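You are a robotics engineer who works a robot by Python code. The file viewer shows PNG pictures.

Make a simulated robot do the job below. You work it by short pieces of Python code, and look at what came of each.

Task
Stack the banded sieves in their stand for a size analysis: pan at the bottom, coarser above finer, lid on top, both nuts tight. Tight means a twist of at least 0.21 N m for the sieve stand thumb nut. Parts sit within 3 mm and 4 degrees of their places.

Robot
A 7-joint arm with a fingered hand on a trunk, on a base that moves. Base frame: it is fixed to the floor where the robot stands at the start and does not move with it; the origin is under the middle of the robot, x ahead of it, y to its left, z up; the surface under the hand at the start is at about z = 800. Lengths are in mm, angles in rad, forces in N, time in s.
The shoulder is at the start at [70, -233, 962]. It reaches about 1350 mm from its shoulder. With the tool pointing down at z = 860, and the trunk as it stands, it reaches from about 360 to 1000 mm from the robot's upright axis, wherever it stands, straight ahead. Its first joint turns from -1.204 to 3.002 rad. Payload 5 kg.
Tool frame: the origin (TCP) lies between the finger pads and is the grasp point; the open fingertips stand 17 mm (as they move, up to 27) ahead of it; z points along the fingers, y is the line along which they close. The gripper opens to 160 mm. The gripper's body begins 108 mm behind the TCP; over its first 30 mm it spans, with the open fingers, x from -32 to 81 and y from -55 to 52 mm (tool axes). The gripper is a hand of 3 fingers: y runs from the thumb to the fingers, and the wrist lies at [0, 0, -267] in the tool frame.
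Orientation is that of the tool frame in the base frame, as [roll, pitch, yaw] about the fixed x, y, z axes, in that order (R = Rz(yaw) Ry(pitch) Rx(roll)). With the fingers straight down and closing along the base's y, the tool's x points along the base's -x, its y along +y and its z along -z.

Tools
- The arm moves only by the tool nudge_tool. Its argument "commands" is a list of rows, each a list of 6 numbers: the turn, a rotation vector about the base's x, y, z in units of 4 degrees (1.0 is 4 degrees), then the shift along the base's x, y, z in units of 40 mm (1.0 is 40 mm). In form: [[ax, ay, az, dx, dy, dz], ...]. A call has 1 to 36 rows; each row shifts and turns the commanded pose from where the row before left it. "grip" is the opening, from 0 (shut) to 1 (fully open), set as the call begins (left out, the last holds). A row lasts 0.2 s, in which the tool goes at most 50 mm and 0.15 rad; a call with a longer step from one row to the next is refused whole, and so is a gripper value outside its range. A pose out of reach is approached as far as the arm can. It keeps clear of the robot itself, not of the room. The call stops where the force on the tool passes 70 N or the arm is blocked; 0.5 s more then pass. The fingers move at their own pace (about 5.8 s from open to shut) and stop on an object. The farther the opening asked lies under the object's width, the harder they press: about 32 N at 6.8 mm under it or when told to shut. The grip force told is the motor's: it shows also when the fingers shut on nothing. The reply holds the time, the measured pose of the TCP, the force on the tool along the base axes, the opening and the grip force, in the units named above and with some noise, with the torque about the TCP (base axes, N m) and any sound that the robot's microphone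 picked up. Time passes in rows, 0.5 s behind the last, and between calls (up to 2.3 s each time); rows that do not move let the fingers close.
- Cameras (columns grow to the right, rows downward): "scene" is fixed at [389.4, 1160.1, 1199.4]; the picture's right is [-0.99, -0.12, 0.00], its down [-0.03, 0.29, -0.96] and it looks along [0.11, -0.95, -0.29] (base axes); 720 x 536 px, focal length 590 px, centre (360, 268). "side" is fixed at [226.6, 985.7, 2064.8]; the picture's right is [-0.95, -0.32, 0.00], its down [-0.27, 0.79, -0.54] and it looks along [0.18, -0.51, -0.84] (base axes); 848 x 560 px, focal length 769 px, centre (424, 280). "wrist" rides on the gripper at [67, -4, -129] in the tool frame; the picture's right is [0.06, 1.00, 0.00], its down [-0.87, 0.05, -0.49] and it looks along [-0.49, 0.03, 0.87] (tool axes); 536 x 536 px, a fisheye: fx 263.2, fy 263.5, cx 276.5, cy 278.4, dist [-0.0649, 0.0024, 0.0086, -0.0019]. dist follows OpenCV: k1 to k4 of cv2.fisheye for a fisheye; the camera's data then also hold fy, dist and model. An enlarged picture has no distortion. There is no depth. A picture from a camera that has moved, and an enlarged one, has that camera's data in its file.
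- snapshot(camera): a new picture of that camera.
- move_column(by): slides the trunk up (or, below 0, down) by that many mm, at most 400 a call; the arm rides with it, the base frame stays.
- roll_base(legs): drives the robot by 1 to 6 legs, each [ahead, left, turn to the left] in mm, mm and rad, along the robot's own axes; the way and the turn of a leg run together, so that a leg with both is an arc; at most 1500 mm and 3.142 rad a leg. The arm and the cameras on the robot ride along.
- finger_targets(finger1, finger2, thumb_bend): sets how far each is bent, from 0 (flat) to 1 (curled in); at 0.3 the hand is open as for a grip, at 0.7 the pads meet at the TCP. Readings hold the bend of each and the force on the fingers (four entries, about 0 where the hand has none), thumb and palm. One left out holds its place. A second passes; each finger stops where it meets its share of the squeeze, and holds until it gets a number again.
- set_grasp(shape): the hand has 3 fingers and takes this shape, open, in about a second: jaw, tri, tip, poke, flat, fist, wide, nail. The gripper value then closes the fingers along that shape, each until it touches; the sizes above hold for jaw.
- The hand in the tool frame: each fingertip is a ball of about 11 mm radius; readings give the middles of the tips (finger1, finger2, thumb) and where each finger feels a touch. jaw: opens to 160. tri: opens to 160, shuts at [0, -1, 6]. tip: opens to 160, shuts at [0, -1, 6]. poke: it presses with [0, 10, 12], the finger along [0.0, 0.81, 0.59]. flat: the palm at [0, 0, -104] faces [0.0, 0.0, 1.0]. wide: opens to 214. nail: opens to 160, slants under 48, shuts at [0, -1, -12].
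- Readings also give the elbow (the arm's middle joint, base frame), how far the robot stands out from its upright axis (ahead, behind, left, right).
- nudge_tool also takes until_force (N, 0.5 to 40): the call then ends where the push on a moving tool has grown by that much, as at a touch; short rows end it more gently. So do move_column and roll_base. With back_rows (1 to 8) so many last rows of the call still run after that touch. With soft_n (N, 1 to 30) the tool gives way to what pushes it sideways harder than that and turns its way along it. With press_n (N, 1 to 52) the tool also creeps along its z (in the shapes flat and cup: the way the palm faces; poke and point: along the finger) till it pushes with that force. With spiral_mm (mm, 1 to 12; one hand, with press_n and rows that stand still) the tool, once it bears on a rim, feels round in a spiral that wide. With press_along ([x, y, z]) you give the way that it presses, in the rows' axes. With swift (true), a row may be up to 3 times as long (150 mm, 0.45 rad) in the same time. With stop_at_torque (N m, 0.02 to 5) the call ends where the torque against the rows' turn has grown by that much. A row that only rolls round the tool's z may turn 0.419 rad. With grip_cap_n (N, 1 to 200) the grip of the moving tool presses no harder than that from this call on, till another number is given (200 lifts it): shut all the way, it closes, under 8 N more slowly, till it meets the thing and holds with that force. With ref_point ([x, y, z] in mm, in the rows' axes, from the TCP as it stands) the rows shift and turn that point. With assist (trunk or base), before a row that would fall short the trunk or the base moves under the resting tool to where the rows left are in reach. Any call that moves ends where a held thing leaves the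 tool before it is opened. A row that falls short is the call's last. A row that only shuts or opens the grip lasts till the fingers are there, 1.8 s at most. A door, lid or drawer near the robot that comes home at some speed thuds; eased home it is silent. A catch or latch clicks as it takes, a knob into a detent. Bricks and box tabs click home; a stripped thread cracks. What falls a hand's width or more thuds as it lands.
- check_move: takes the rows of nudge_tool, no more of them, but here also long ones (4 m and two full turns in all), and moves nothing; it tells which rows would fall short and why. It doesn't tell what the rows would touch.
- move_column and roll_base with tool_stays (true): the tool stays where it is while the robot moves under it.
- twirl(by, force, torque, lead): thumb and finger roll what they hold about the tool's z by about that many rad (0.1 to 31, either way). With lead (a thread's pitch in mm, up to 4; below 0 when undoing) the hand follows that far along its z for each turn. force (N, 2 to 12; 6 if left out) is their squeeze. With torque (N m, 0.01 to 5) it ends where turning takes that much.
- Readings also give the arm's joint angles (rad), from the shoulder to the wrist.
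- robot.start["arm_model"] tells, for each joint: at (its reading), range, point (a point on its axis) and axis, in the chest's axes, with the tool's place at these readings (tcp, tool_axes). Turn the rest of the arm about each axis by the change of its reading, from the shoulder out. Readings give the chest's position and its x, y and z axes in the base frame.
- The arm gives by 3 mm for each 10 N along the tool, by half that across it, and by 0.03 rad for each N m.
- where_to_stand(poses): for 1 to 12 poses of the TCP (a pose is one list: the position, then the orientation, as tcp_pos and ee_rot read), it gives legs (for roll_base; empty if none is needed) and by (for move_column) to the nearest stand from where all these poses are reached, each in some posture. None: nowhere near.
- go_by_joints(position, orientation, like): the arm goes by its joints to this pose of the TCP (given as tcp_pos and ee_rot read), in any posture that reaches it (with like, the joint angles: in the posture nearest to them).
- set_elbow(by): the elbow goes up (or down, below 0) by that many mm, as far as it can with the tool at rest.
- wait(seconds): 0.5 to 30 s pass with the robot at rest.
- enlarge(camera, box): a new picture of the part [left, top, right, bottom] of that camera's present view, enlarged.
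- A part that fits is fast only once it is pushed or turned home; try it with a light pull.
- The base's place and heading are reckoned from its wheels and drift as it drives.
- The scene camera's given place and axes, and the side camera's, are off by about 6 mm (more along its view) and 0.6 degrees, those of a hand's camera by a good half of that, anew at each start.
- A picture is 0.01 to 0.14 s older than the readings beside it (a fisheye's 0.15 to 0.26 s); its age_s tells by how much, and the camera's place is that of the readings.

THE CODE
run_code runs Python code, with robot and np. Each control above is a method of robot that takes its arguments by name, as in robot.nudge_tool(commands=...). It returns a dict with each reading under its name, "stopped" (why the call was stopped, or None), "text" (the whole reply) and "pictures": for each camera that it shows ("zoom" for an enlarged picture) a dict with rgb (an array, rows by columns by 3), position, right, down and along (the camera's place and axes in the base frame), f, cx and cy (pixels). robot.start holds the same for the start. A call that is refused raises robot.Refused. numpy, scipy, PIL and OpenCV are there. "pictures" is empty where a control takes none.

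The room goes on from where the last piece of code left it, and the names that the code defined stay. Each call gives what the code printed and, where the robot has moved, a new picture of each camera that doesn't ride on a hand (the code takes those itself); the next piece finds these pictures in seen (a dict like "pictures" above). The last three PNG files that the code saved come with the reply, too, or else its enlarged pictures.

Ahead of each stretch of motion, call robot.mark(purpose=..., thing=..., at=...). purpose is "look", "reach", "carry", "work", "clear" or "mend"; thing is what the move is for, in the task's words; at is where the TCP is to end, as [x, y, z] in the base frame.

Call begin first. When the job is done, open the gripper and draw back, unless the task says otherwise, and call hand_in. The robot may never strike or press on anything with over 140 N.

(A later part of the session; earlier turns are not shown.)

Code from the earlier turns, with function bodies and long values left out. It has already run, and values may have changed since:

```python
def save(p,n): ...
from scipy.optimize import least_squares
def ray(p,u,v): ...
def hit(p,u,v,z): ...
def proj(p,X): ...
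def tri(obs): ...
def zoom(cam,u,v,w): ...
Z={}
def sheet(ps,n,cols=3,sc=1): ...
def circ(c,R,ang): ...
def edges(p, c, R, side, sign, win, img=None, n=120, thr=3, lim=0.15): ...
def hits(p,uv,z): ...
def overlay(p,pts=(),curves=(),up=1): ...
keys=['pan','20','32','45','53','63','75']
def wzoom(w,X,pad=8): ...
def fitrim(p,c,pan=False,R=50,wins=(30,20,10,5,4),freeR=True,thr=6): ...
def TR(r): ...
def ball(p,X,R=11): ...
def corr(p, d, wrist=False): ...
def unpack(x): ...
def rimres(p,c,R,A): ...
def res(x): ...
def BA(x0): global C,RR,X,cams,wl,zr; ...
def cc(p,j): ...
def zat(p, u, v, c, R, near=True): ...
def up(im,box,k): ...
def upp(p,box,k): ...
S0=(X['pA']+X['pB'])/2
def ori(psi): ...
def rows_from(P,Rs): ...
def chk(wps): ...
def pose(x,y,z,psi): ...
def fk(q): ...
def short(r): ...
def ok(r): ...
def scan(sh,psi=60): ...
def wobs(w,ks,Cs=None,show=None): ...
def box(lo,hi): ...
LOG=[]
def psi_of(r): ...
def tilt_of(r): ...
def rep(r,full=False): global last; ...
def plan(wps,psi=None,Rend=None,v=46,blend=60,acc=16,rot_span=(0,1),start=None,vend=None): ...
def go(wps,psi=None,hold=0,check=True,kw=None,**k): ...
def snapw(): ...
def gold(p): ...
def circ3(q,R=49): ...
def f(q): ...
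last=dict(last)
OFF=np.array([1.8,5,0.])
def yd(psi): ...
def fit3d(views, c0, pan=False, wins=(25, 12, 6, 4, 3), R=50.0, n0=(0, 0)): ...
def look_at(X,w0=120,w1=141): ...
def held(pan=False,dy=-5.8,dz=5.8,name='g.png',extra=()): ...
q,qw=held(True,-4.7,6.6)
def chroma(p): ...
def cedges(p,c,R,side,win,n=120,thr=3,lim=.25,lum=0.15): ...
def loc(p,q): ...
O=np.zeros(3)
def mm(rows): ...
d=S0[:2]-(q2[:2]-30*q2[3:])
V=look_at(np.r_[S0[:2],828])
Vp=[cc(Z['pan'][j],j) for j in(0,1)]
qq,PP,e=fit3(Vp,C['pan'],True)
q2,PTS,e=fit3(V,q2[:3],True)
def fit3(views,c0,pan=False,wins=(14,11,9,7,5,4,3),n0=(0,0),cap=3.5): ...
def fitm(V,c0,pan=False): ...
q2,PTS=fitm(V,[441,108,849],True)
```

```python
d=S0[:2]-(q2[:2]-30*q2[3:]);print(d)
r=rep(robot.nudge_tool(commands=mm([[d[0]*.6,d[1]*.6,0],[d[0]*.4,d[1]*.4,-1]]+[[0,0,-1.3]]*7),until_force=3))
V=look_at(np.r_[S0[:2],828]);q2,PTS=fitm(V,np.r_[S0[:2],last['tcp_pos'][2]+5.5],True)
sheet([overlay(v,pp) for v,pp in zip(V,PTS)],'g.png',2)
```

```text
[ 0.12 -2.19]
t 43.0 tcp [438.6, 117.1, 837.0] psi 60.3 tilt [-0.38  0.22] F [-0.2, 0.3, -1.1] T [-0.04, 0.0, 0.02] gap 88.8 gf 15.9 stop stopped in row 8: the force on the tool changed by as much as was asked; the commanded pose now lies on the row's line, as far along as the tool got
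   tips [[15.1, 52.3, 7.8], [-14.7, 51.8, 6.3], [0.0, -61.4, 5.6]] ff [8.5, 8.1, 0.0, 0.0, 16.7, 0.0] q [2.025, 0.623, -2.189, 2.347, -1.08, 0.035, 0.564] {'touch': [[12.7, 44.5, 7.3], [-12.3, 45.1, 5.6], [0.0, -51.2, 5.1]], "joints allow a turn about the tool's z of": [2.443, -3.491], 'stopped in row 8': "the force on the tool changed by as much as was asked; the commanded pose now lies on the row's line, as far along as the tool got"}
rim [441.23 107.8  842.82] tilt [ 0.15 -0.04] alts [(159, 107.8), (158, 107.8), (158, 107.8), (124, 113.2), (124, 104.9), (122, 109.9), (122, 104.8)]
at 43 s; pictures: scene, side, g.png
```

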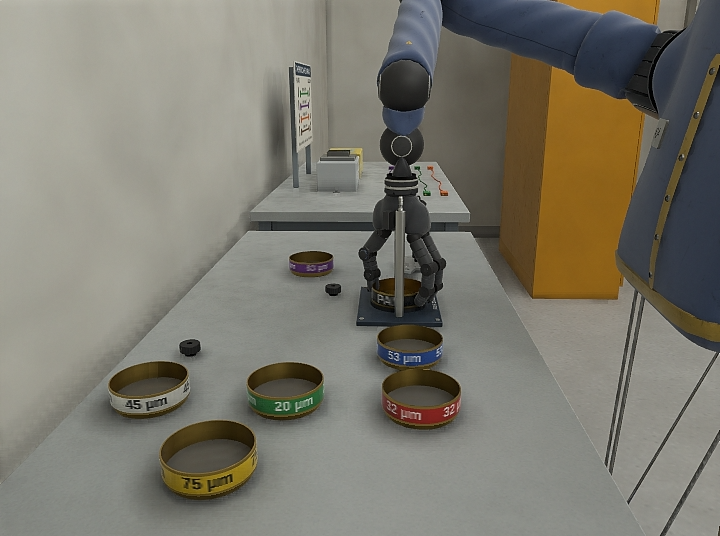

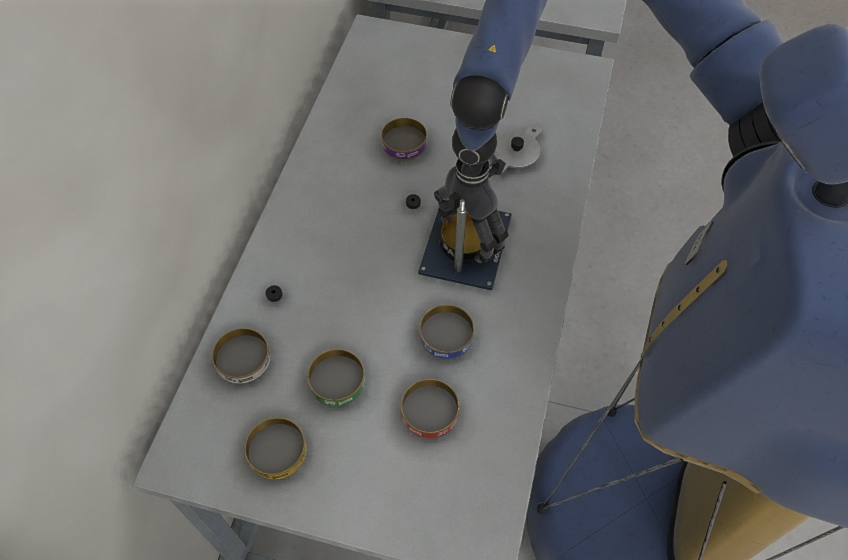

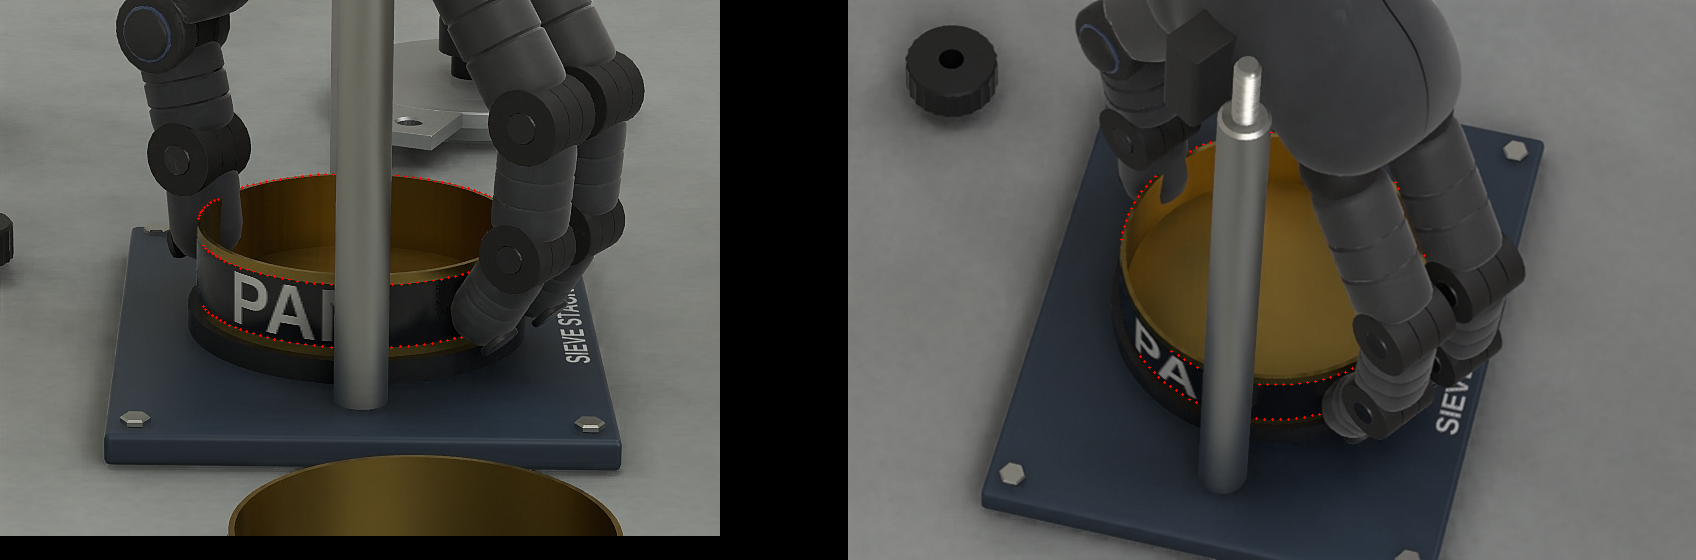

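```python
STK={'pan':q2.copy()}
def release(back,gap=126):
    P=np.array(last['tcp_pos']);d=-back*yd(psi_of(last))
    return rep(robot.nudge_tool(commands=mm([d*.3,d*.3,d*.25,d*.15,[0,0,0],[0,0,0]]),grip=gap/160))
P=np.array(last['tcp_pos'])
robot.mark(purpose='clear',thing='pan',at=[float(P[0]+4),float(P[1]-3),1060.])
r=release(5,130)
V=look_at(np.r_[S0[:2],828]);q2,PTS=fitm(V,q2[:3],True)
assert max(r['finger forces'])<.5 and r['finger_gap']>120
P=np.array(last['tcp_pos'])
r=go([[P[0],P[1],1060]],None,v=22,acc=6,vend=22)
tg=C['20']+OFF
robot.mark(purpose='reach',thing='20 µm sieve',at=[float(tg[0]),float(tg[1]),826.5])
r=go([[P[0]+10,P[1]+25,1075],[500,280,1060],[tg[0],tg[1],930],[tg[0],tg[1],865]],60,blend=[20,80,50],acc=14,hold=1)
w=snapw();ob=wobs(w,['20'])
V=look_at(np.r_[S0[:2],828]);STK['pan'],PTS=fitm(V,q2[:3],True)
sheet([V[0],w],'g.png',2)
```

```text
t 44.9 tcp [442.4, 112.0, 837.5] psi 60.3 tilt [-0.38  0.22] F [-0.1, -0.4, -0.7] T [0.02, 0.01, -0.01] gap 130.5 gf 0.0 stop None
   tips [[14.5, 75.2, 6.5], [-15.1, 75.5, 7.5], [0.1, -77.0, 5.3]] ff [0.0, 0.0, 0.0, 0.0, 0.0, 0.0] q [2.026, 0.63, -2.189, 2.339, -1.082, 0.04, 0.55] {'mean force': [-0.1, -0.27, 0.08], "joints allow a turn about the tool's z of": [2.443, -3.491]}
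rim [442.56 106.83 842.7 ] tilt [-0.05  0.08] alts [(211, 106.8), (210, 106.8), (210, 106.8), (160, 109.0), (154, 110.1), (145, 104.0), (144, 104.2)]
t 47.8 tcp [444.4, 112.6, 1059.3] psi 60.3 tilt [-0.35  0.27] F [-0.8, -0.5, 0.3] T [0.0, -0.04, 0.03] gap 130.5 gf 0.1 stop None
   tips [[14.5, 75.2, 6.5], [-15.1, 75.5, 7.5], [0.1, -77.0, 5.3]] ff [0.1, 0.0, 0.1, 0.1, 0.0, 0.0] q [2.368, 0.686, -2.032, 2.328, -1.211, 0.489, 0.532] {"joints allow a turn about the tool's z of": [2.443, -3.491]}
t 51.0 tcp [570.8, 477.5, 866.0] psi 59.7 tilt [ 0.17 -0.23] F [0.4, 0.3, -0.8] T [0.0, 0.0, -0.02] gap 130.5 gf 0.0 stop None
   tips [[14.5, 75.2, 6.5], [-15.1, 75.5, 7.5], [0.1, -77.0, 5.3]] ff [0.0, 0.0, 0.0, 0.1, 0.0, 0.1] q [1.972, -0.031, -2.042, 1.717, -1.045, 0.323, 0.693] {"joints allow a turn about the tool's z of": [2.443, -3.316]}
20 [571.46 479.13 832.35] [1.   5.52 0.  ] 50.15 88 0 0.05 700.4
rim [442.51 106.71 842.66] tilt [-0.03  0.12] alts [(237, 106.7), (237, 106.7), (231, 106.7), (230, 106.7), (153, 103.6), (148, 112.2), (145, 104.0)]
at 51 s; pictures: scene, side, g.png
```

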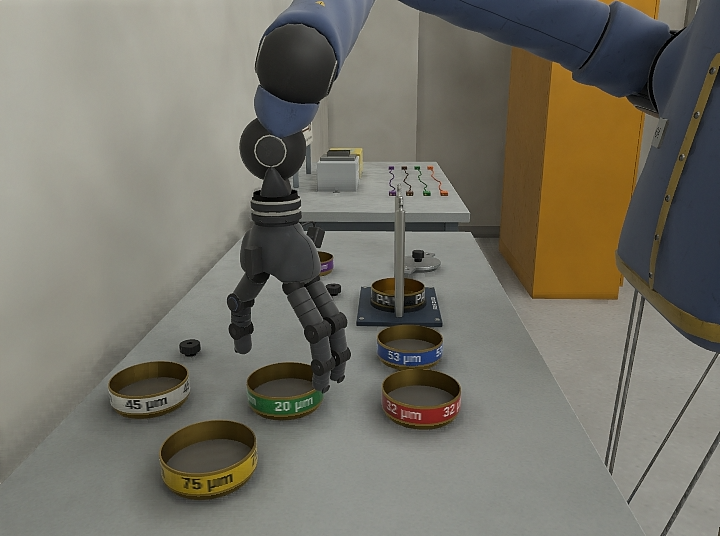

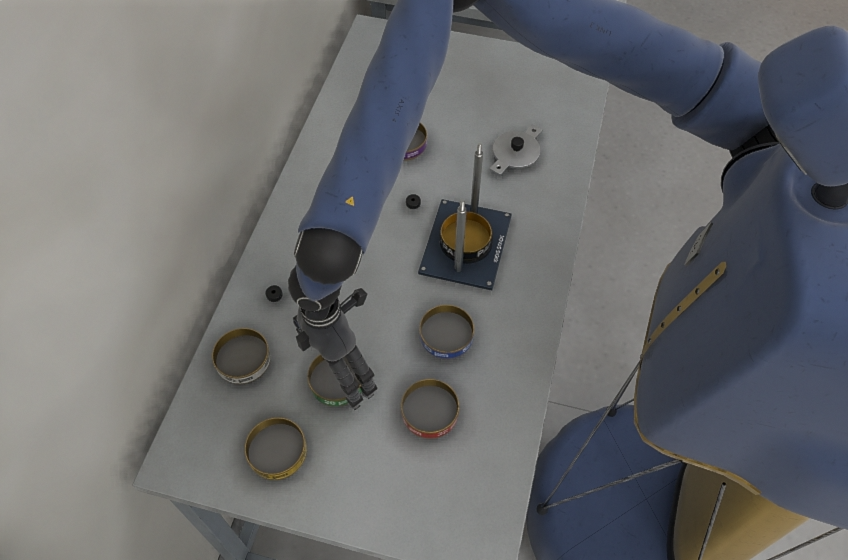

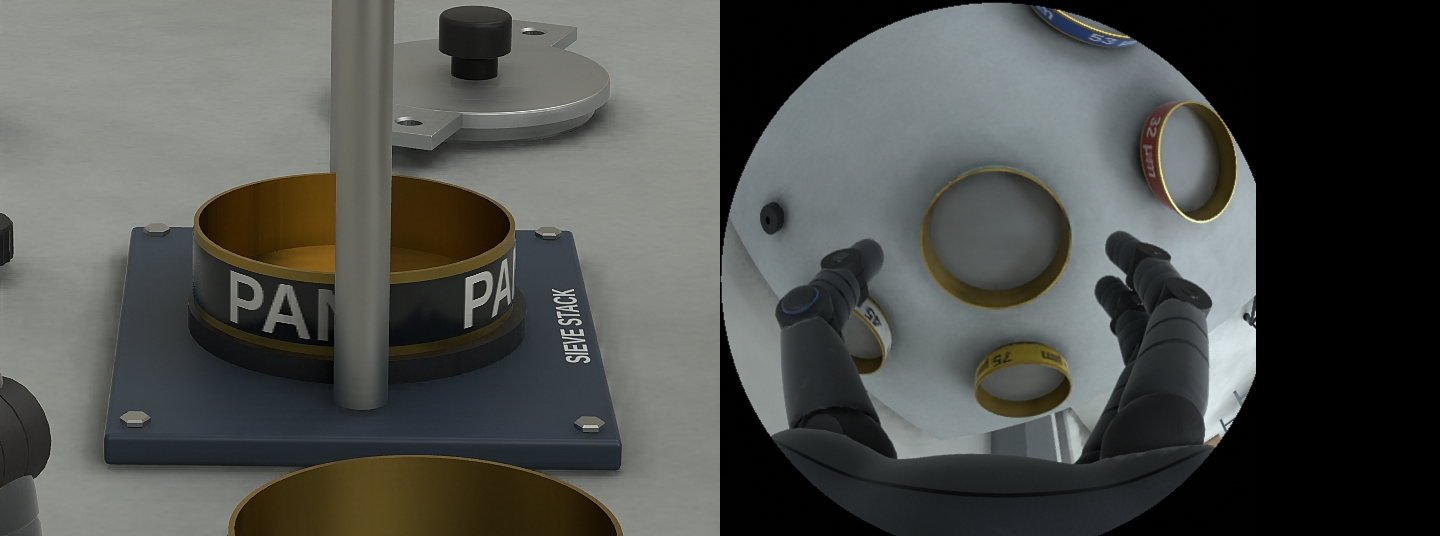

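```python
OFF=np.array([1.5,5.6,0.])
def pick(k,cap=10):
    tg=C[k]+OFF
    r=go([[tg[0],tg[1],827]],None,v=5,acc=5,kw=dict(until_force=2))
    assert r['stopped'] is None and max(r['finger forces'])<0.5
    r=rep(robot.nudge_tool(commands=[[0]*6],grip=0.5,grip_cap_n=cap))
    assert 85<r['finger_gap']<102 and min(r['finger forces'][:2])>2 and r['finger forces'][4]>5
    return r
def inhand(r):
    t=np.array(r['fingertips']);return ((t[0,1]+t[1,1])/2+t[2,1])/2
def f3(v): return [float(x) for x in v]
r=pick('20');dy=inhand(r);print(dy)
tg=np.r_[S0[:2],0]+OFF-dy*yd(60)
robot.mark(purpose='carry',thing='20 µm sieve',at=f3([tg[0],tg[1],863]))
P=np.array(last['tcp_pos'])
r=go([P+[0,0,80],[500,280,1085],[tg[0],tg[1],1072]],60,blend=70,acc=12,hold=1)
def measure(zrim=None,pan=False,name='g.png'):
    P,Rm=TR(last);c0=P+Rm@[0,dy,-5.5]-OFF
    V=look_at(c0-[0,0,15]);q,PTS=fitm(V,c0,pan);print('   tcp-rim',P-q[:3],'rel.exp',q[:3]-c0)
    sheet([overlay(v,pp) for v,pp in zip(V,PTS)],name,2,.8);return q
q=measure()
```

```text
t 53.1 tcp [571.4, 480.9, 826.1] psi 59.7 tilt [ 0.17 -0.23] F [1.1, 0.2, -0.2] T [0.02, 0.03, 0.01] gap 130.5 gf 0.1 stop None
   tips [[14.5, 75.2, 6.5], [-15.1, 75.5, 7.5], [0.1, -77.0, 5.3]] ff [0.1, 0.1, 0.0, 0.1, 0.0, 0.0] q [1.922, -0.045, -2.065, 1.7, -1.03, 0.276, 0.689] {"joints allow a turn about the tool's z of": [2.443, -3.142]}
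t 54.8 tcp [571.1, 480.8, 825.9] psi 59.7 tilt [ 0.17 -0.23] F [1.1, 0.7, -0.1] T [0.07, 0.05, 0.0] gap 89.1 gf 10.0 stop None
   tips [[14.9, 54.4, 6.0], [-14.8, 52.7, 5.1], [-0.1, -61.3, 4.3]] ff [5.6, 4.7, 0.0, 0.1, 10.3, 0.1] q [1.922, -0.045, -2.065, 1.7, -1.03, 0.276, 0.689] {'mean force': [-0.28, 0.12, -0.16], 'touch': [[12.2, 46.2, 5.8], [-12.4, 44.1, 7.1], [-0.5, -52.2, 3.3]], "joints allow a turn about the tool's z of": [2.443, -3.142]}
-3.875
t 58.2 tcp [439.5, 114.7, 1069.9] psi 60.1 tilt [0.14 0.18] F [-0.2, 0.2, -1.7] T [0.01, 0.01, 0.0] gap 89.1 gf 10.3 stop None
   tips [[14.9, 54.4, 6.0], [-14.8, 52.7, 5.1], [-0.1, -61.3, 4.3]] ff [5.4, 4.7, 0.0, 0.0, 10.3, 0.0] q [2.388, 0.684, -2.018, 2.33, -1.218, 0.508, 0.543] {'touch': [[12.0, 46.0, 6.1], [-11.6, 45.1, 6.4], [0.5, -52.6, 5.8]], "joints allow a turn about the tool's z of": [2.443, -3.491]}
rim [ 442.11  105.89 1078.48] tilt [-0.   -0.51] alts [(228, 105.9), (218, 105.9), (218, 105.9), (157, 100.8), (156, 100.8), (153, 110.0), (151, 110.0)]
   tcp-rim [-2.61  8.81 -8.58] rel.exp [ 0.77 -1.26  3.08]
at 58 s; pictures: scene, side, g.png
```

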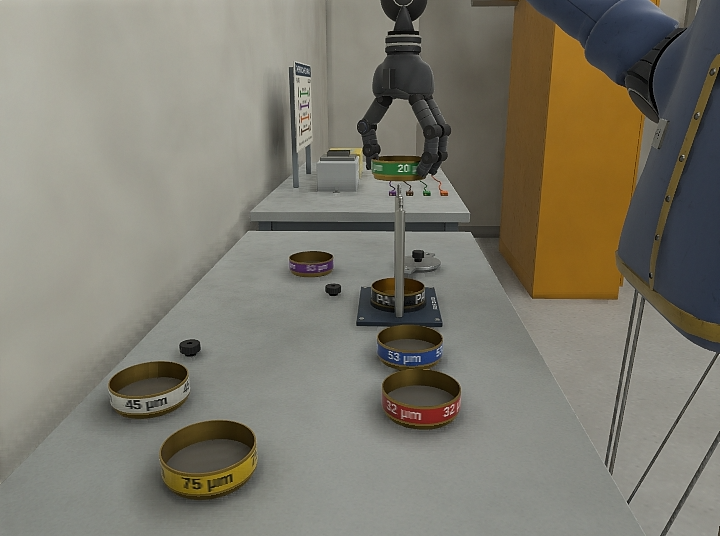

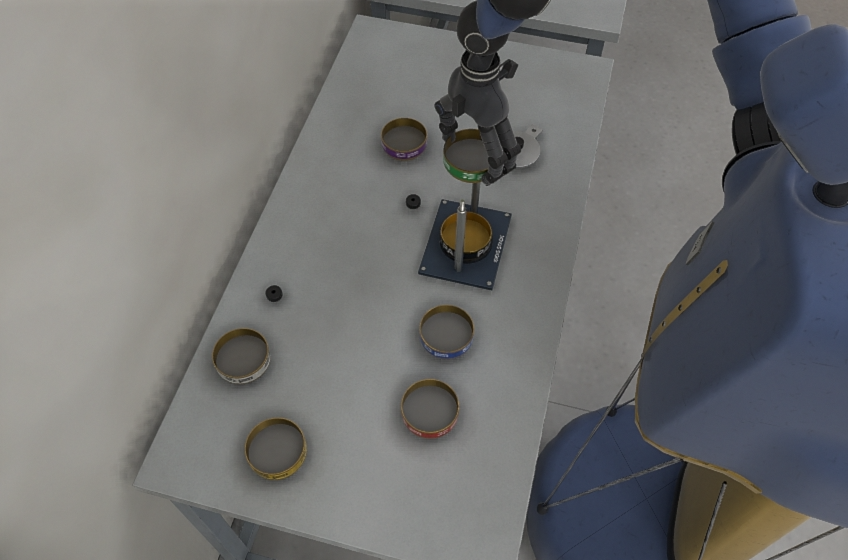

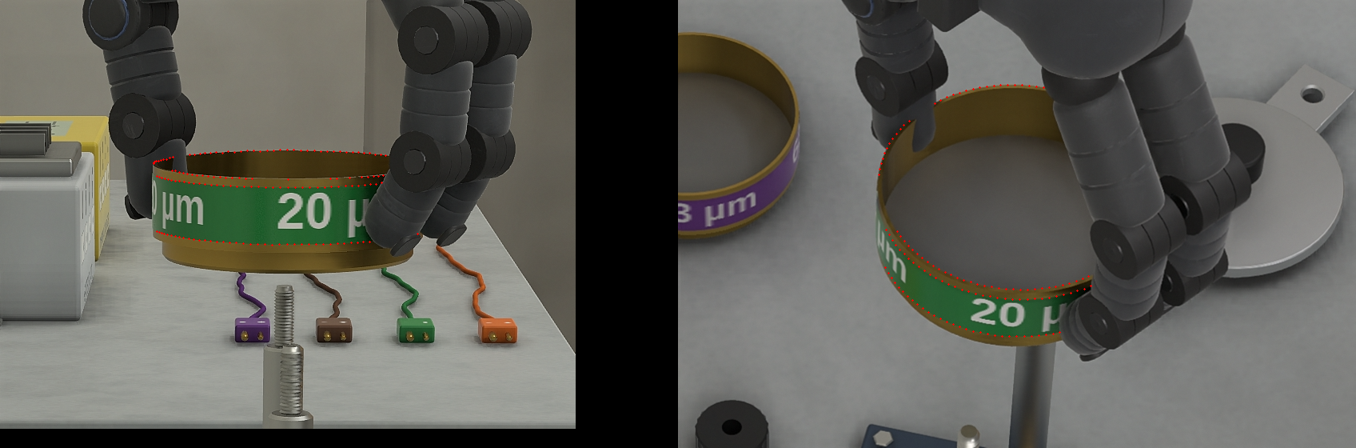

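```python
def aim(prev):
    d=S0[:2]-prev[:2];n=np.linalg.norm(d);return prev[:2]+d*min(1,0.6/max(n,1e-6))
def lower(q,prev,bias=(0,0.8)):
    P=np.array(last['tcp_pos']);tg=P+np.r_[aim(prev)+bias,prev[2]+34+6]-q[:3]
    r=go([tg],None,v=10,acc=10,kw=dict(until_force=3));assert r['stopped'] is None
    return measure()
def seat(q,prev):
    d=aim(prev)-(q[:2]-30*q[3:]);h=q[2]-prev[2]-26;print('corr',d,'h',h);assert np.linalg.norm(d)<6
    n=int(np.ceil((h+1)/1.5))
    r=rep(robot.nudge_tool(commands=mm([[d[0]*.6,d[1]*.6,-1],[d[0]*.4,d[1]*.4,-1.5]]+[[0,0,-1.5]]*n),until_force=3))
    q=measure();print('   above seat',round(q[2]-prev[2]-26,2));return q
_rep=rep
def rep(r,full=False):
    global last
    last=r;LOG.append({k:v for k,v in r.items() if k!='pictures'})
    if full: print(r['text']);return r
    std={'stopped','text','t','tcp_pos','ee_rot','force','torque','finger_gap','gripper_force','shape','bend','finger forces','fingertips','joint angles','elbow','trunk travel left (down, up)','robot x, y, heading','stands out','chest position','chest axes','pictures','touch',"joints allow a turn about the tool's z of"}
    print('t',r['t'],'tcp',r['tcp_pos'],'psi %.1f'%psi_of(r),'tilt',tilt_of(r),'F',r['force'],'T',r['torque'],'gap',r['finger_gap'],'ff',r['finger forces'],'stop',(r['stopped'] or '')[:70],{k:v for k,v in r.items() if k not in std and not k.startswith('stopped')})
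    return r
q=lower(q,STK['pan']);q=seat(q,STK['pan'])
```

```text
t 66.5 tcp [440.2, 115.8, 875.5] psi 60.1 tilt [ 0.   -0.07] F [-0.3, 0.0, -1.2] T [-0.01, 0.03, 0.02] gap 89.1 ff [5.4, 4.7, 0.1, 0.1, 10.3, 0.0] stop  {}
rim [442.19 107.05 883.07] tilt [ 0.09 -0.38] alts [(208, 107.0), (208, 107.0), (208, 107.1), (136, 110.3), (136, 101.7), (136, 101.7), (130, 110.5)]
   tcp-rim [-1.99  8.75 -7.57] rel.exp [ 0.13 -1.23  2.06]
corr [-0.23 -0.48] h 14.40378579466244
t 69.5 tcp [439.6, 115.5, 861.8] psi 60.1 tilt [ 0.1  -0.12] F [0.1, -0.6, -0.5] T [0.0, -0.02, 0.02] gap 89.1 ff [5.5, 4.6, 0.0, 0.0, 10.3, 0.0] stop stopped in row 12: the force on the tool changed by as much as was ask {}
rim [441.59 106.6  868.9 ] tilt [ 0.11 -0.19] alts [(212, 106.6), (211, 106.6), (211, 106.6), (144, 111.5), (143, 111.6), (142, 101.2), (141, 101.2)]
   tcp-rim [-1.99  8.9  -7.1 ] rel.exp [ 0.14 -1.38  1.59]
   above seat 0.24
at 69 s; pictures: scene, side, g.png
```

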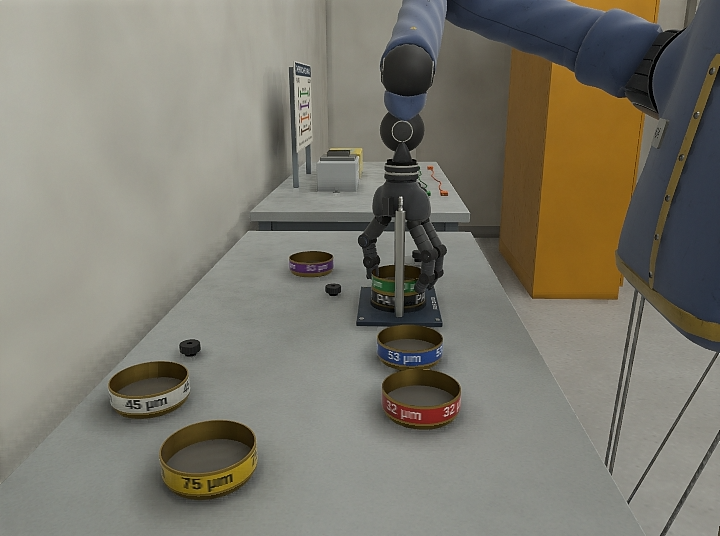

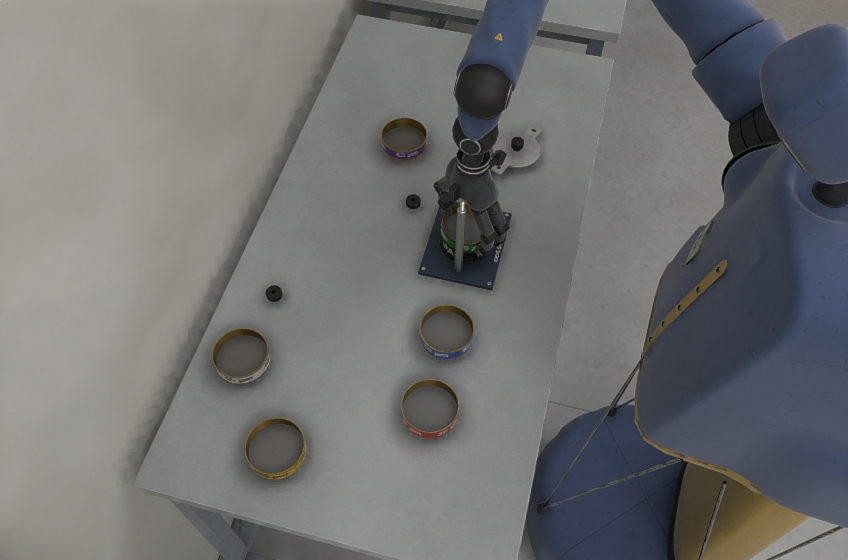

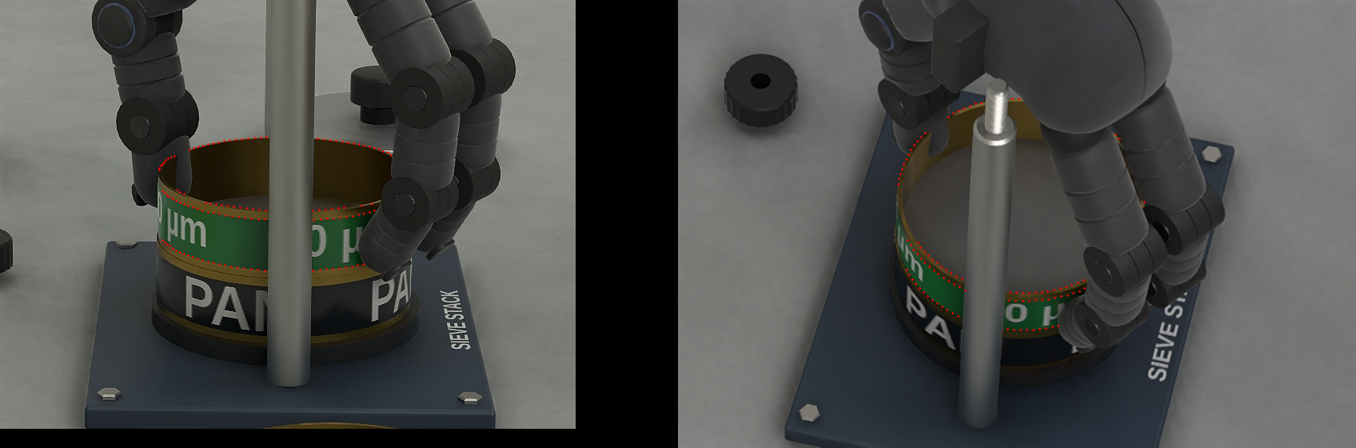

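```python
def leave(k,q,nxt,via,back=2.5,psi=60,zend=865,tg=None,name=None,kw=None):
    P=np.array(last['tcp_pos'])
    robot.mark(purpose='clear',thing=k+' µm sieve',at=f3(P-back*yd(60)))
    r=release(back,130)
    V=look_at(q[:3]-[0,0,15]);q2,PTS=fitm(V,q[:3])
    assert max(r['finger forces'])<.5 and r['finger_gap']>120 and abs(q2[2]-q[2])<1.5
    P=np.array(last['tcp_pos'])
    if tg is None: tg=C[nxt]+OFF
    robot.mark(purpose='reach',thing=name or nxt+' µm sieve',at=f3([tg[0],tg[1],827]))
    r=go([[P[0],P[1],1085]]+via+[[tg[0],tg[1],zend+65],[tg[0],tg[1],zend]],psi,blend=[40]+[70]*len(via)+[50],v=36,acc=8,hold=1,rot_span=(.3,.9),kw=kw)
    V=look_at(q[:3]-[0,0,15]);STK[k],PTS=fitm(V,q2[:3])
    w=snapw()
    if nxt in C: wobs(w,[nxt])
    sheet([V[0],w],'g.png',2,.8)
    return w
def carry(k,via):
    global dy
    r=pick(k);dy=inhand(r)
    tg=np.r_[S0[:2],0]+OFF+[0,1.2,0]-dy*yd(60)
    robot.mark(purpose='carry',thing=k+' µm sieve',at=f3([tg[0],tg[1],836+26*keys.index(k)]))
    P=np.array(last['tcp_pos'])
    r=go([P+[0,0,80]]+via+[[tg[0],tg[1],1072]],60,blend=70,acc=12,hold=1)
    q=measure();assert np.abs(np.degrees(q[3:])).max()<2.5 and np.linalg.norm(q[:2]-S0[:2])<5
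    return q
w=leave('20',q,'32',[[420,290,1075]])
```

```text
t 72.0 tcp [441.5, 113.7, 862.6] psi 60.1 tilt [ 0.1  -0.12] F [0.0, -0.8, 0.6] T [-0.02, -0.02, -0.01] gap 129.6 ff [0.0, 0.0, 0.1, 0.0, 0.0, 0.0] stop  {'mean force': [-0.26, 0.22, -0.3]}
rim [442.13 105.97 868.76] tilt [-0.03 -0.  ] alts [(259, 106.0), (257, 106.0), (252, 106.0), (178, 109.0), (174, 111.4), (151, 100.5), (146, 100.5)]
t 77.0 tcp [394.3, 482.6, 863.5] psi 60.1 tilt [ 0.1  -0.12] F [0.4, 0.4, 0.3] T [-0.03, -0.04, 0.0] gap 129.6 ff [0.0, 0.0, 0.0, 0.1, 0.1, 0.0] stop  {}
rim [442.01 105.87 868.81] tilt [0.06 0.15] alts [(105, 105.9), (104, 105.9), (104, 105.9), (104, 105.9), (104, 105.9), (69, 113.0), (61, 98.6)]
32 [394.69 479.86 832.35] [1.49 3.9  0.  ] 49.93 89 0 0.05 689.0
at 77 s; pictures: scene, side, g.png
```

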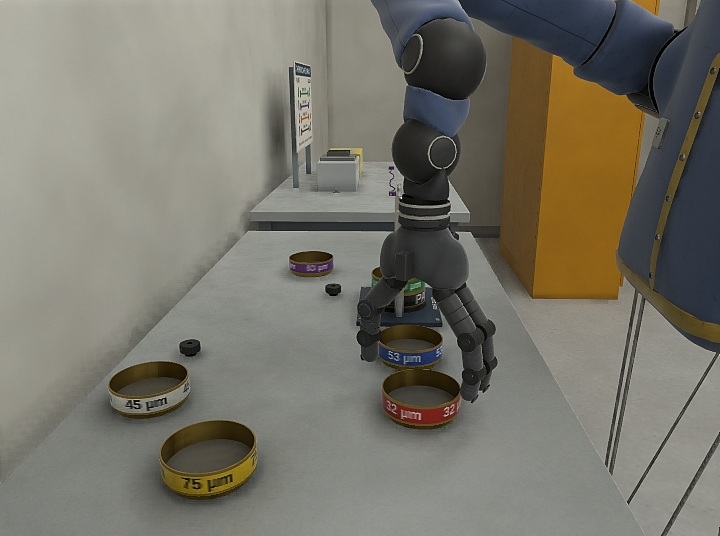

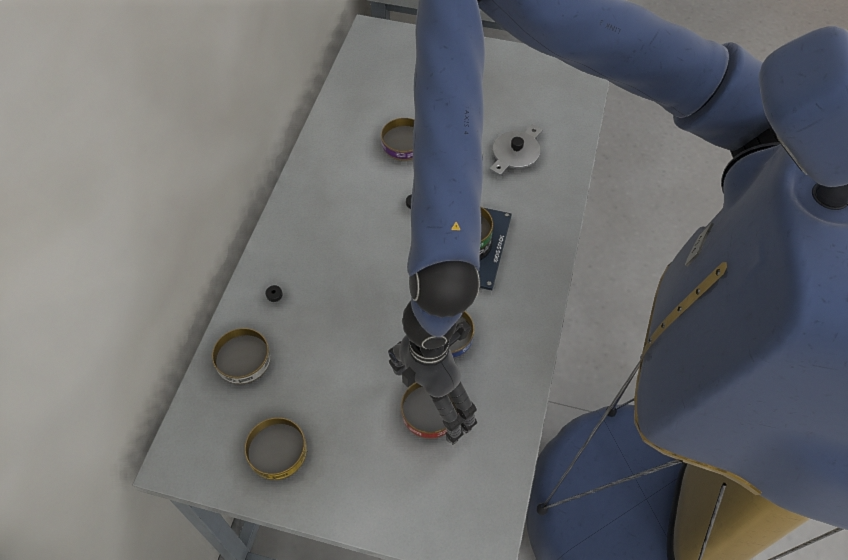

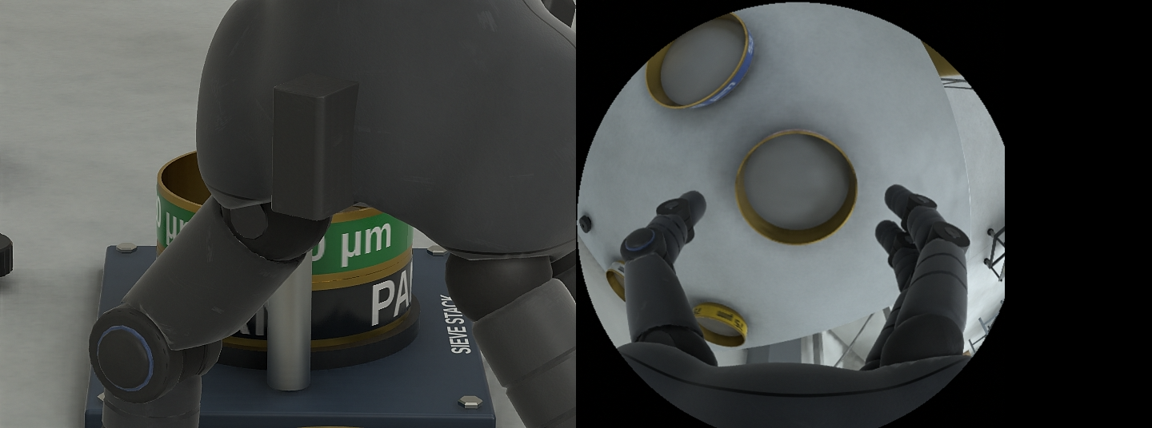

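```python
q=carry('32',[[415,300,1085]])
q=lower(q,STK['20']);q=seat(q,STK['20'])
```

```text
t 79.0 tcp [395.7, 480.2, 826.9] psi 60.1 tilt [ 0.1  -0.12] F [-1.3, -0.2, 0.8] T [0.01, 0.01, -0.03] gap 129.6 ff [0.1, 0.0, 0.0, 0.0, 0.1, 0.0] stop  {}
t 80.5 tcp [395.6, 480.1, 827.2] psi 60.1 tilt [ 0.1  -0.12] F [0.1, 0.5, -0.1] T [0.0, 0.04, 0.01] gap 90.4 ff [4.6, 4.7, 0.1, 0.0, 9.0, 0.0] stop  {'mean force': [-0.18, 0.2, 0.14]}
t 83.9 tcp [439.1, 115.8, 1072.2] psi 59.8 tilt [-0.09  0.25] F [0.5, 0.4, -1.2] T [0.03, 0.0, -0.03] gap 88.7 ff [5.1, 5.7, 0.0, 0.1, 10.6, 0.0] stop  {}
rim [ 441.46  108.88 1078.61] tilt [ 0.13 -0.23] alts [(232, 108.9), (229, 108.9), (221, 108.9), (166, 103.8), (163, 103.8), (151, 113.0), (150, 113.0)]
   tcp-rim [-2.36  6.92 -6.41] rel.exp [-0.01  0.96  0.93]
t 91.0 tcp [440.2, 112.4, 902.0] psi 59.8 tilt [-0.12  0.2 ] F [-0.7, -0.1, -1.4] T [0.03, -0.06, -0.02] gap 88.7 ff [5.0, 5.7, 0.1, 0.0, 10.6, 0.1] stop  {}
rim [442.89 106.03 909.24] tilt [ 0.16 -0.16] alts [(208, 106.0), (208, 106.0), (208, 106.0), (141, 100.7), (139, 100.8), (135, 109.7), (134, 109.5)]
   tcp-rim [-2.69  6.37 -7.24] rel.exp [0.32 1.5  1.75]
corr [-1.18  0.22] h 14.42725925237744
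t 93.9 tcp [438.6, 114.3, 888.7] psi 59.8 tilt [0.01 0.19] F [-0.4, -0.3, -1.8] T [-0.01, -0.01, 0.01] gap 88.3 ff [5.2, 5.6, 0.0, 0.1, 10.6, 0.0] stop stopped in row 12: the force on the tool changed by as much as was ask {}
rim [441.15 106.47 894.86] tilt [ 0.09 -0.13] alts [(207, 106.5), (204, 106.5), (201, 106.5), (133, 101.1), (132, 101.1), (129, 110.6), (126, 111.5)]
   tcp-rim [-2.55  7.83 -6.16] rel.exp [0.19 0.04 0.67]
   above seat 0.05
at 94 s; pictures: scene, side, g.png
```

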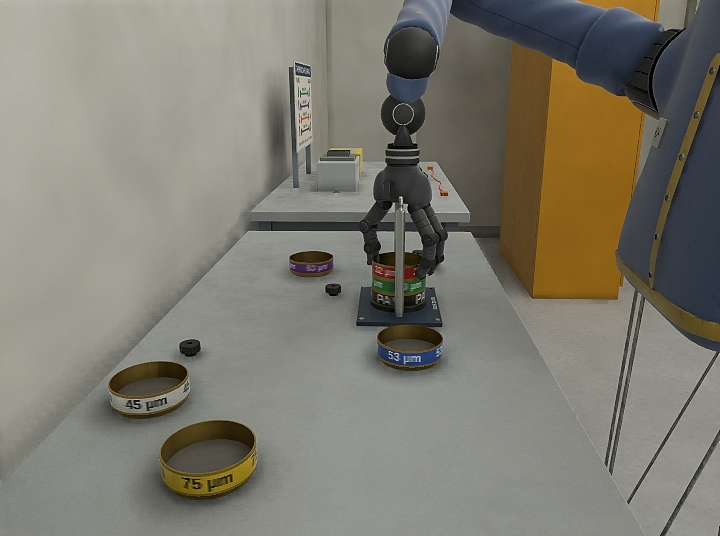

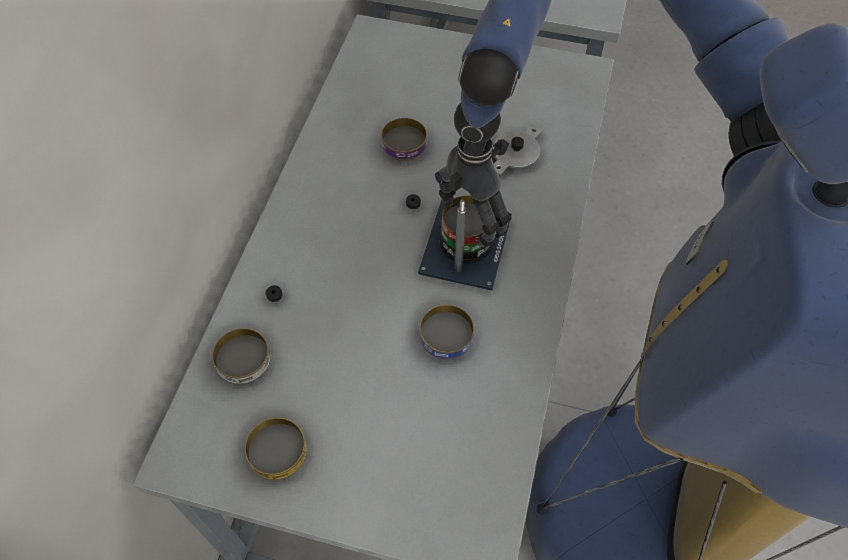

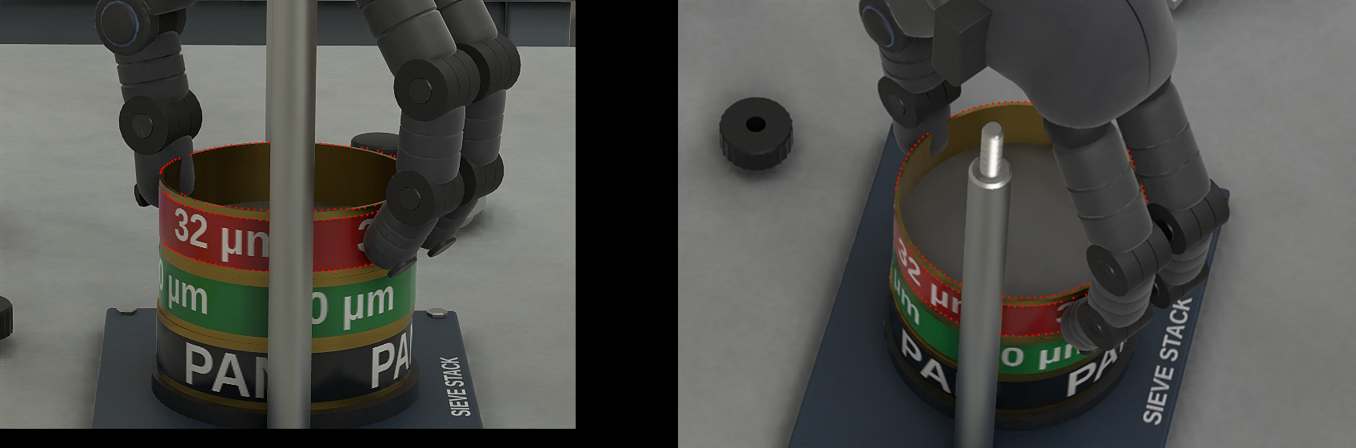

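```python
w=leave('32',q,'45',[[560,255,1070]],back=1.8,psi=35)
```

```text
t 96.4 tcp [440.3, 113.2, 888.6] psi 59.8 tilt [0.01 0.19] F [0.1, 0.2, -0.5] T [0.0, -0.01, 0.01] gap 128.0 ff [0.1, 0.0, 0.0, 0.1, 0.0, 0.0] stop  {'mean force': [-0.41, -0.39, 0.04]}
rim [441.62 106.54 894.77] tilt [ 0.04 -0.01] alts [(253, 106.5), (252, 106.5), (252, 106.5), (154, 110.4), (147, 112.3), (145, 101.1), (141, 101.3)]
t 101.9 tcp [751.1, 495.1, 864.6] psi 35.4 tilt [0.11 0.05] F [-0.6, 0.0, -0.5] T [0.05, -0.01, 0.0] gap 128.2 ff [0.0, 0.0, 0.1, 0.1, 0.0, 0.0] stop  {}
rim [441.64 106.51 894.79] tilt [0.01 0.01] alts [(286, 106.5), (286, 106.5), (286, 106.5), (155, 112.3), (154, 110.5), (154, 101.1), (154, 101.0)]
45 [751.57 493.5  832.35] [1.17 4.09 0.  ] 50.3 89 0 0.0 699.9
at 102 s; pictures: scene, side, g.png
```

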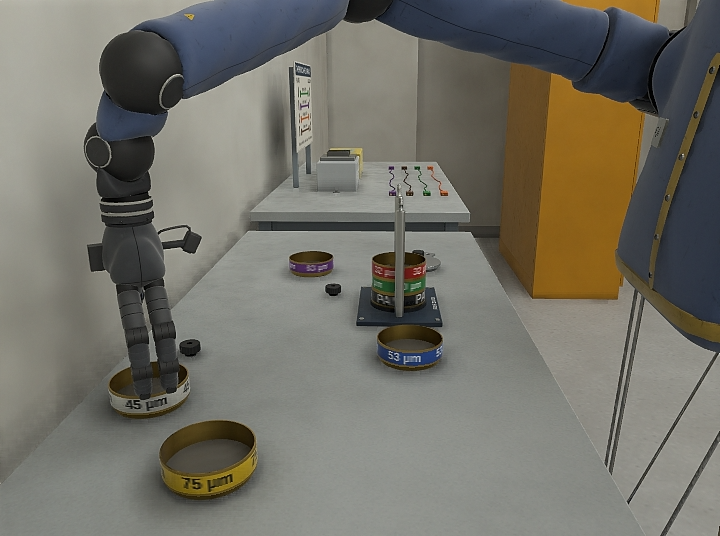

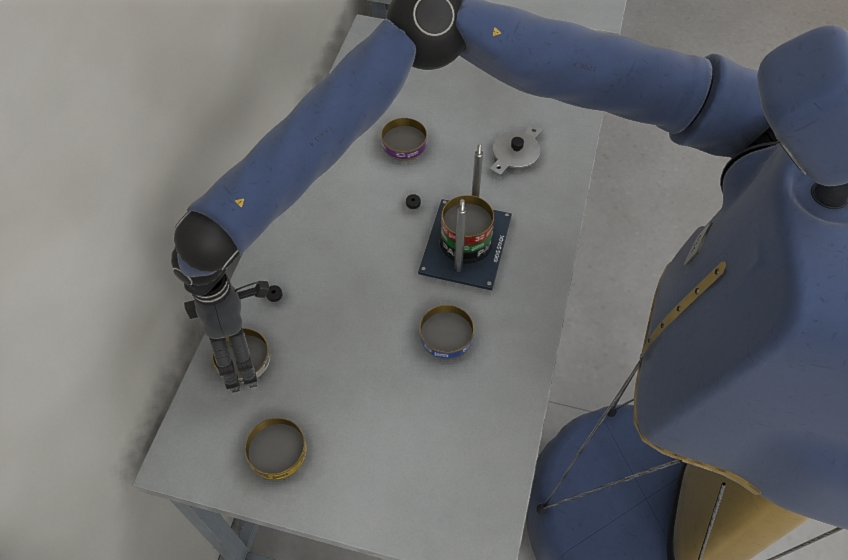

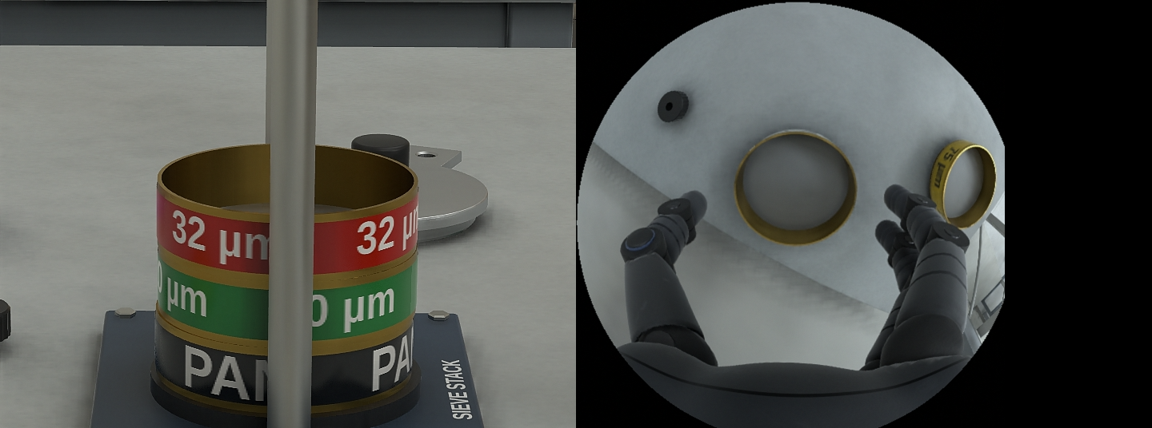

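```python
OFF=np.array([1.5,4.8,0.])
q=carry('45',[[555,250,1085]])
q=lower(q,STK['32']);q=seat(q,STK['32'])
```

```text
t 104.0 tcp [752.3, 493.6, 827.6] psi 35.4 tilt [0.11 0.05] F [0.6, 0.5, 0.5] T [0.02, 0.02, 0.02] gap 128.2 ff [0.0, 0.0, 0.0, 0.1, 0.0, 0.0] stop  {}
t 105.7 tcp [752.4, 494.3, 827.9] psi 35.4 tilt [ 0.15 -0.01] F [-0.1, 0.9, 0.5] T [0.06, -0.01, -0.02] gap 90.7 ff [5.1, 4.6, 0.0, 0.0, 9.6, 0.1] stop  {'mean force': [0.03, 0.26, 0.24]}
t 109.5 tcp [440.0, 113.9, 1071.2] psi 59.7 tilt [-0.35  0.27] F [1.1, 0.4, -1.5] T [0.03, 0.0, 0.02] gap 89.9 ff [5.6, 4.7, 0.0, 0.0, 10.4, 0.0] stop  {}
rim [ 442.37  105.64 1076.39] tilt [0.76 0.33] alts [(234, 105.6), (232, 105.6), (224, 105.6), (157, 100.7), (156, 100.7), (151, 109.7), (147, 109.7)]
   tcp-rim [-2.37  8.26 -5.19] rel.exp [ 0.25 -1.34 -0.28]
t 115.7 tcp [437.0, 116.0, 930.1] psi 59.7 tilt [-0.4   0.17] F [-0.4, 0.2, -1.2] T [0.03, 0.03, 0.01] gap 89.9 ff [5.6, 4.6, 0.0, 0.0, 10.3, 0.0] stop  {}
rim [439.92 107.69 934.96] tilt [0.88 0.4 ] alts [(209, 107.7), (209, 107.7), (206, 107.7), (132, 102.4), (131, 111.5), (131, 111.5), (129, 102.4)]
   tcp-rim [-2.92  8.31 -4.86] rel.exp [ 0.8  -1.4  -0.61]
corr [ 1.77 -0.67] h 14.165231704195776
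t 118.6 tcp [438.7, 116.5, 916.1] psi 59.7 tilt [-0.17  0.23] F [0.2, 0.1, -0.3] T [-0.02, -0.02, 0.0] gap 89.9 ff [5.6, 4.7, 0.1, 0.0, 10.6, 0.0] stop stopped in row 12: the force on the tool changed by as much as was ask {}
rim [440.91 107.44 921.11] tilt [ 0.4  -0.12] alts [(208, 107.4), (208, 107.4), (206, 107.4), (134, 102.1), (133, 102.1), (128, 112.3), (125, 112.3)]
   tcp-rim [-2.21  9.06 -5.01] rel.exp [ 0.11 -2.15 -0.47]
   above seat 0.32
at 119 s; pictures: scene, side, g.png
```

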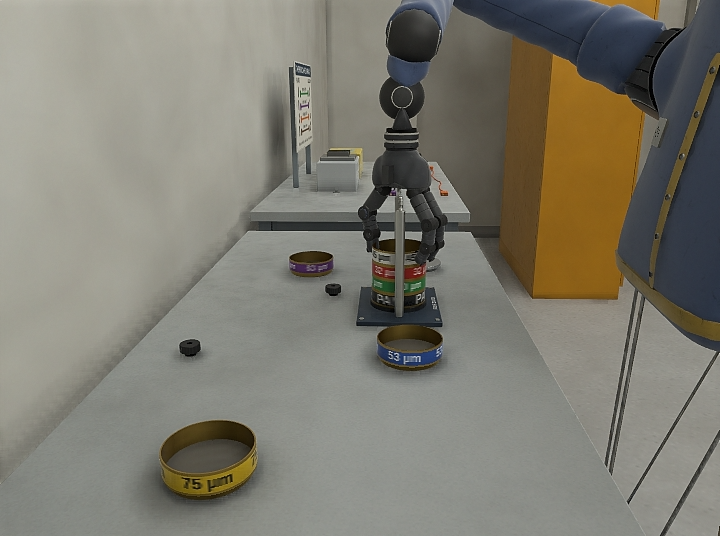

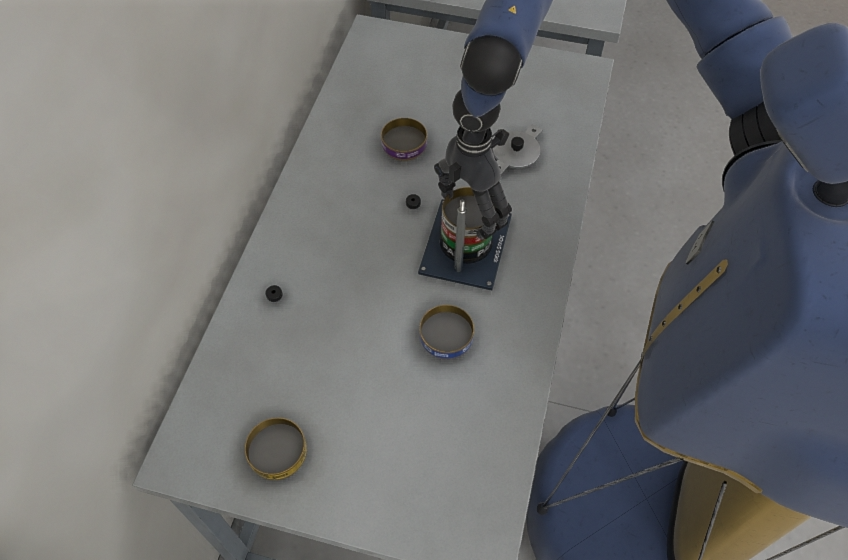

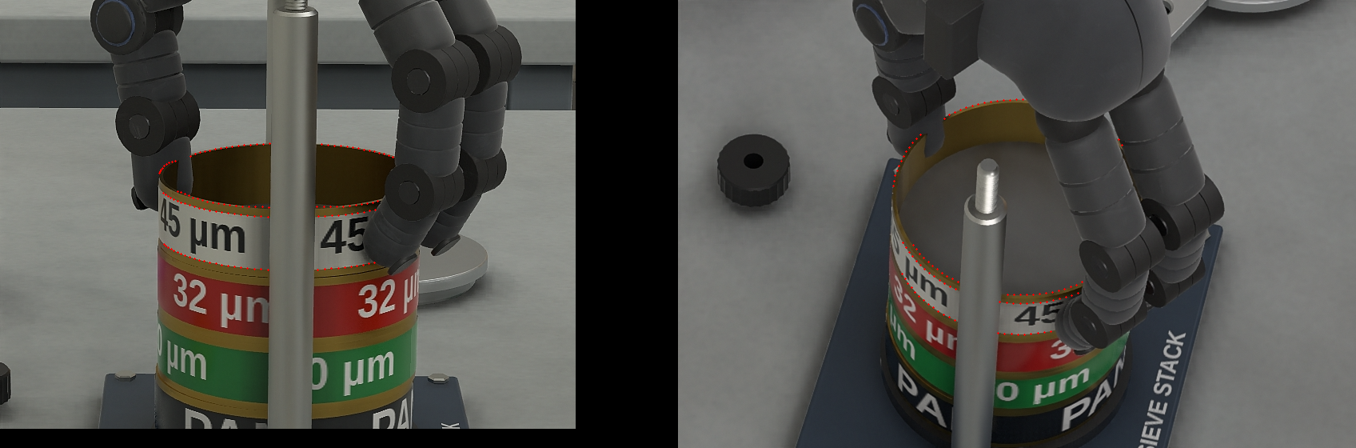

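```python
t=C['53']+OFF
w=leave('45',q,'53',[[t[0],t[1],1085]],back=2.2)
```

```text
t 121.1 tcp [440.3, 115.7, 914.7] psi 59.7 tilt [-0.38  0.22] F [-0.3, 0.3, -0.6] T [0.03, 0.0, 0.02] gap 128.9 ff [0.0, 0.0, 0.0, 0.0, 0.0, 0.0] stop  {'mean force': [-0.24, -0.12, -0.16]}
rim [440.72 107.3  920.71] tilt [-0.03 -0.1 ] alts [(255, 107.3), (254, 107.3), (254, 107.3), (165, 111.7), (164, 111.7), (138, 102.0), (138, 102.1)]
t 125.5 tcp [415.1, 325.9, 865.2] psi 60.2 tilt [ 0.15 -0.15] F [0.4, 0.2, -0.5] T [-0.03, 0.02, -0.02] gap 128.9 ff [0.0, 0.0, 0.1, 0.0, 0.0, 0.1] stop  {}
rim [440.7  107.13 920.65] tilt [-0.14 -0.13] alts [(104, 107.1), (104, 107.1), (104, 107.1), (103, 107.1), (63, 111.4), (62, 101.8), (61, 113.1)]
53 [414.7  325.73 832.35] [1.8  4.58 0.  ] 50.34 89 0 0.06 708.2
at 126 s; pictures: scene, side, g.png
```

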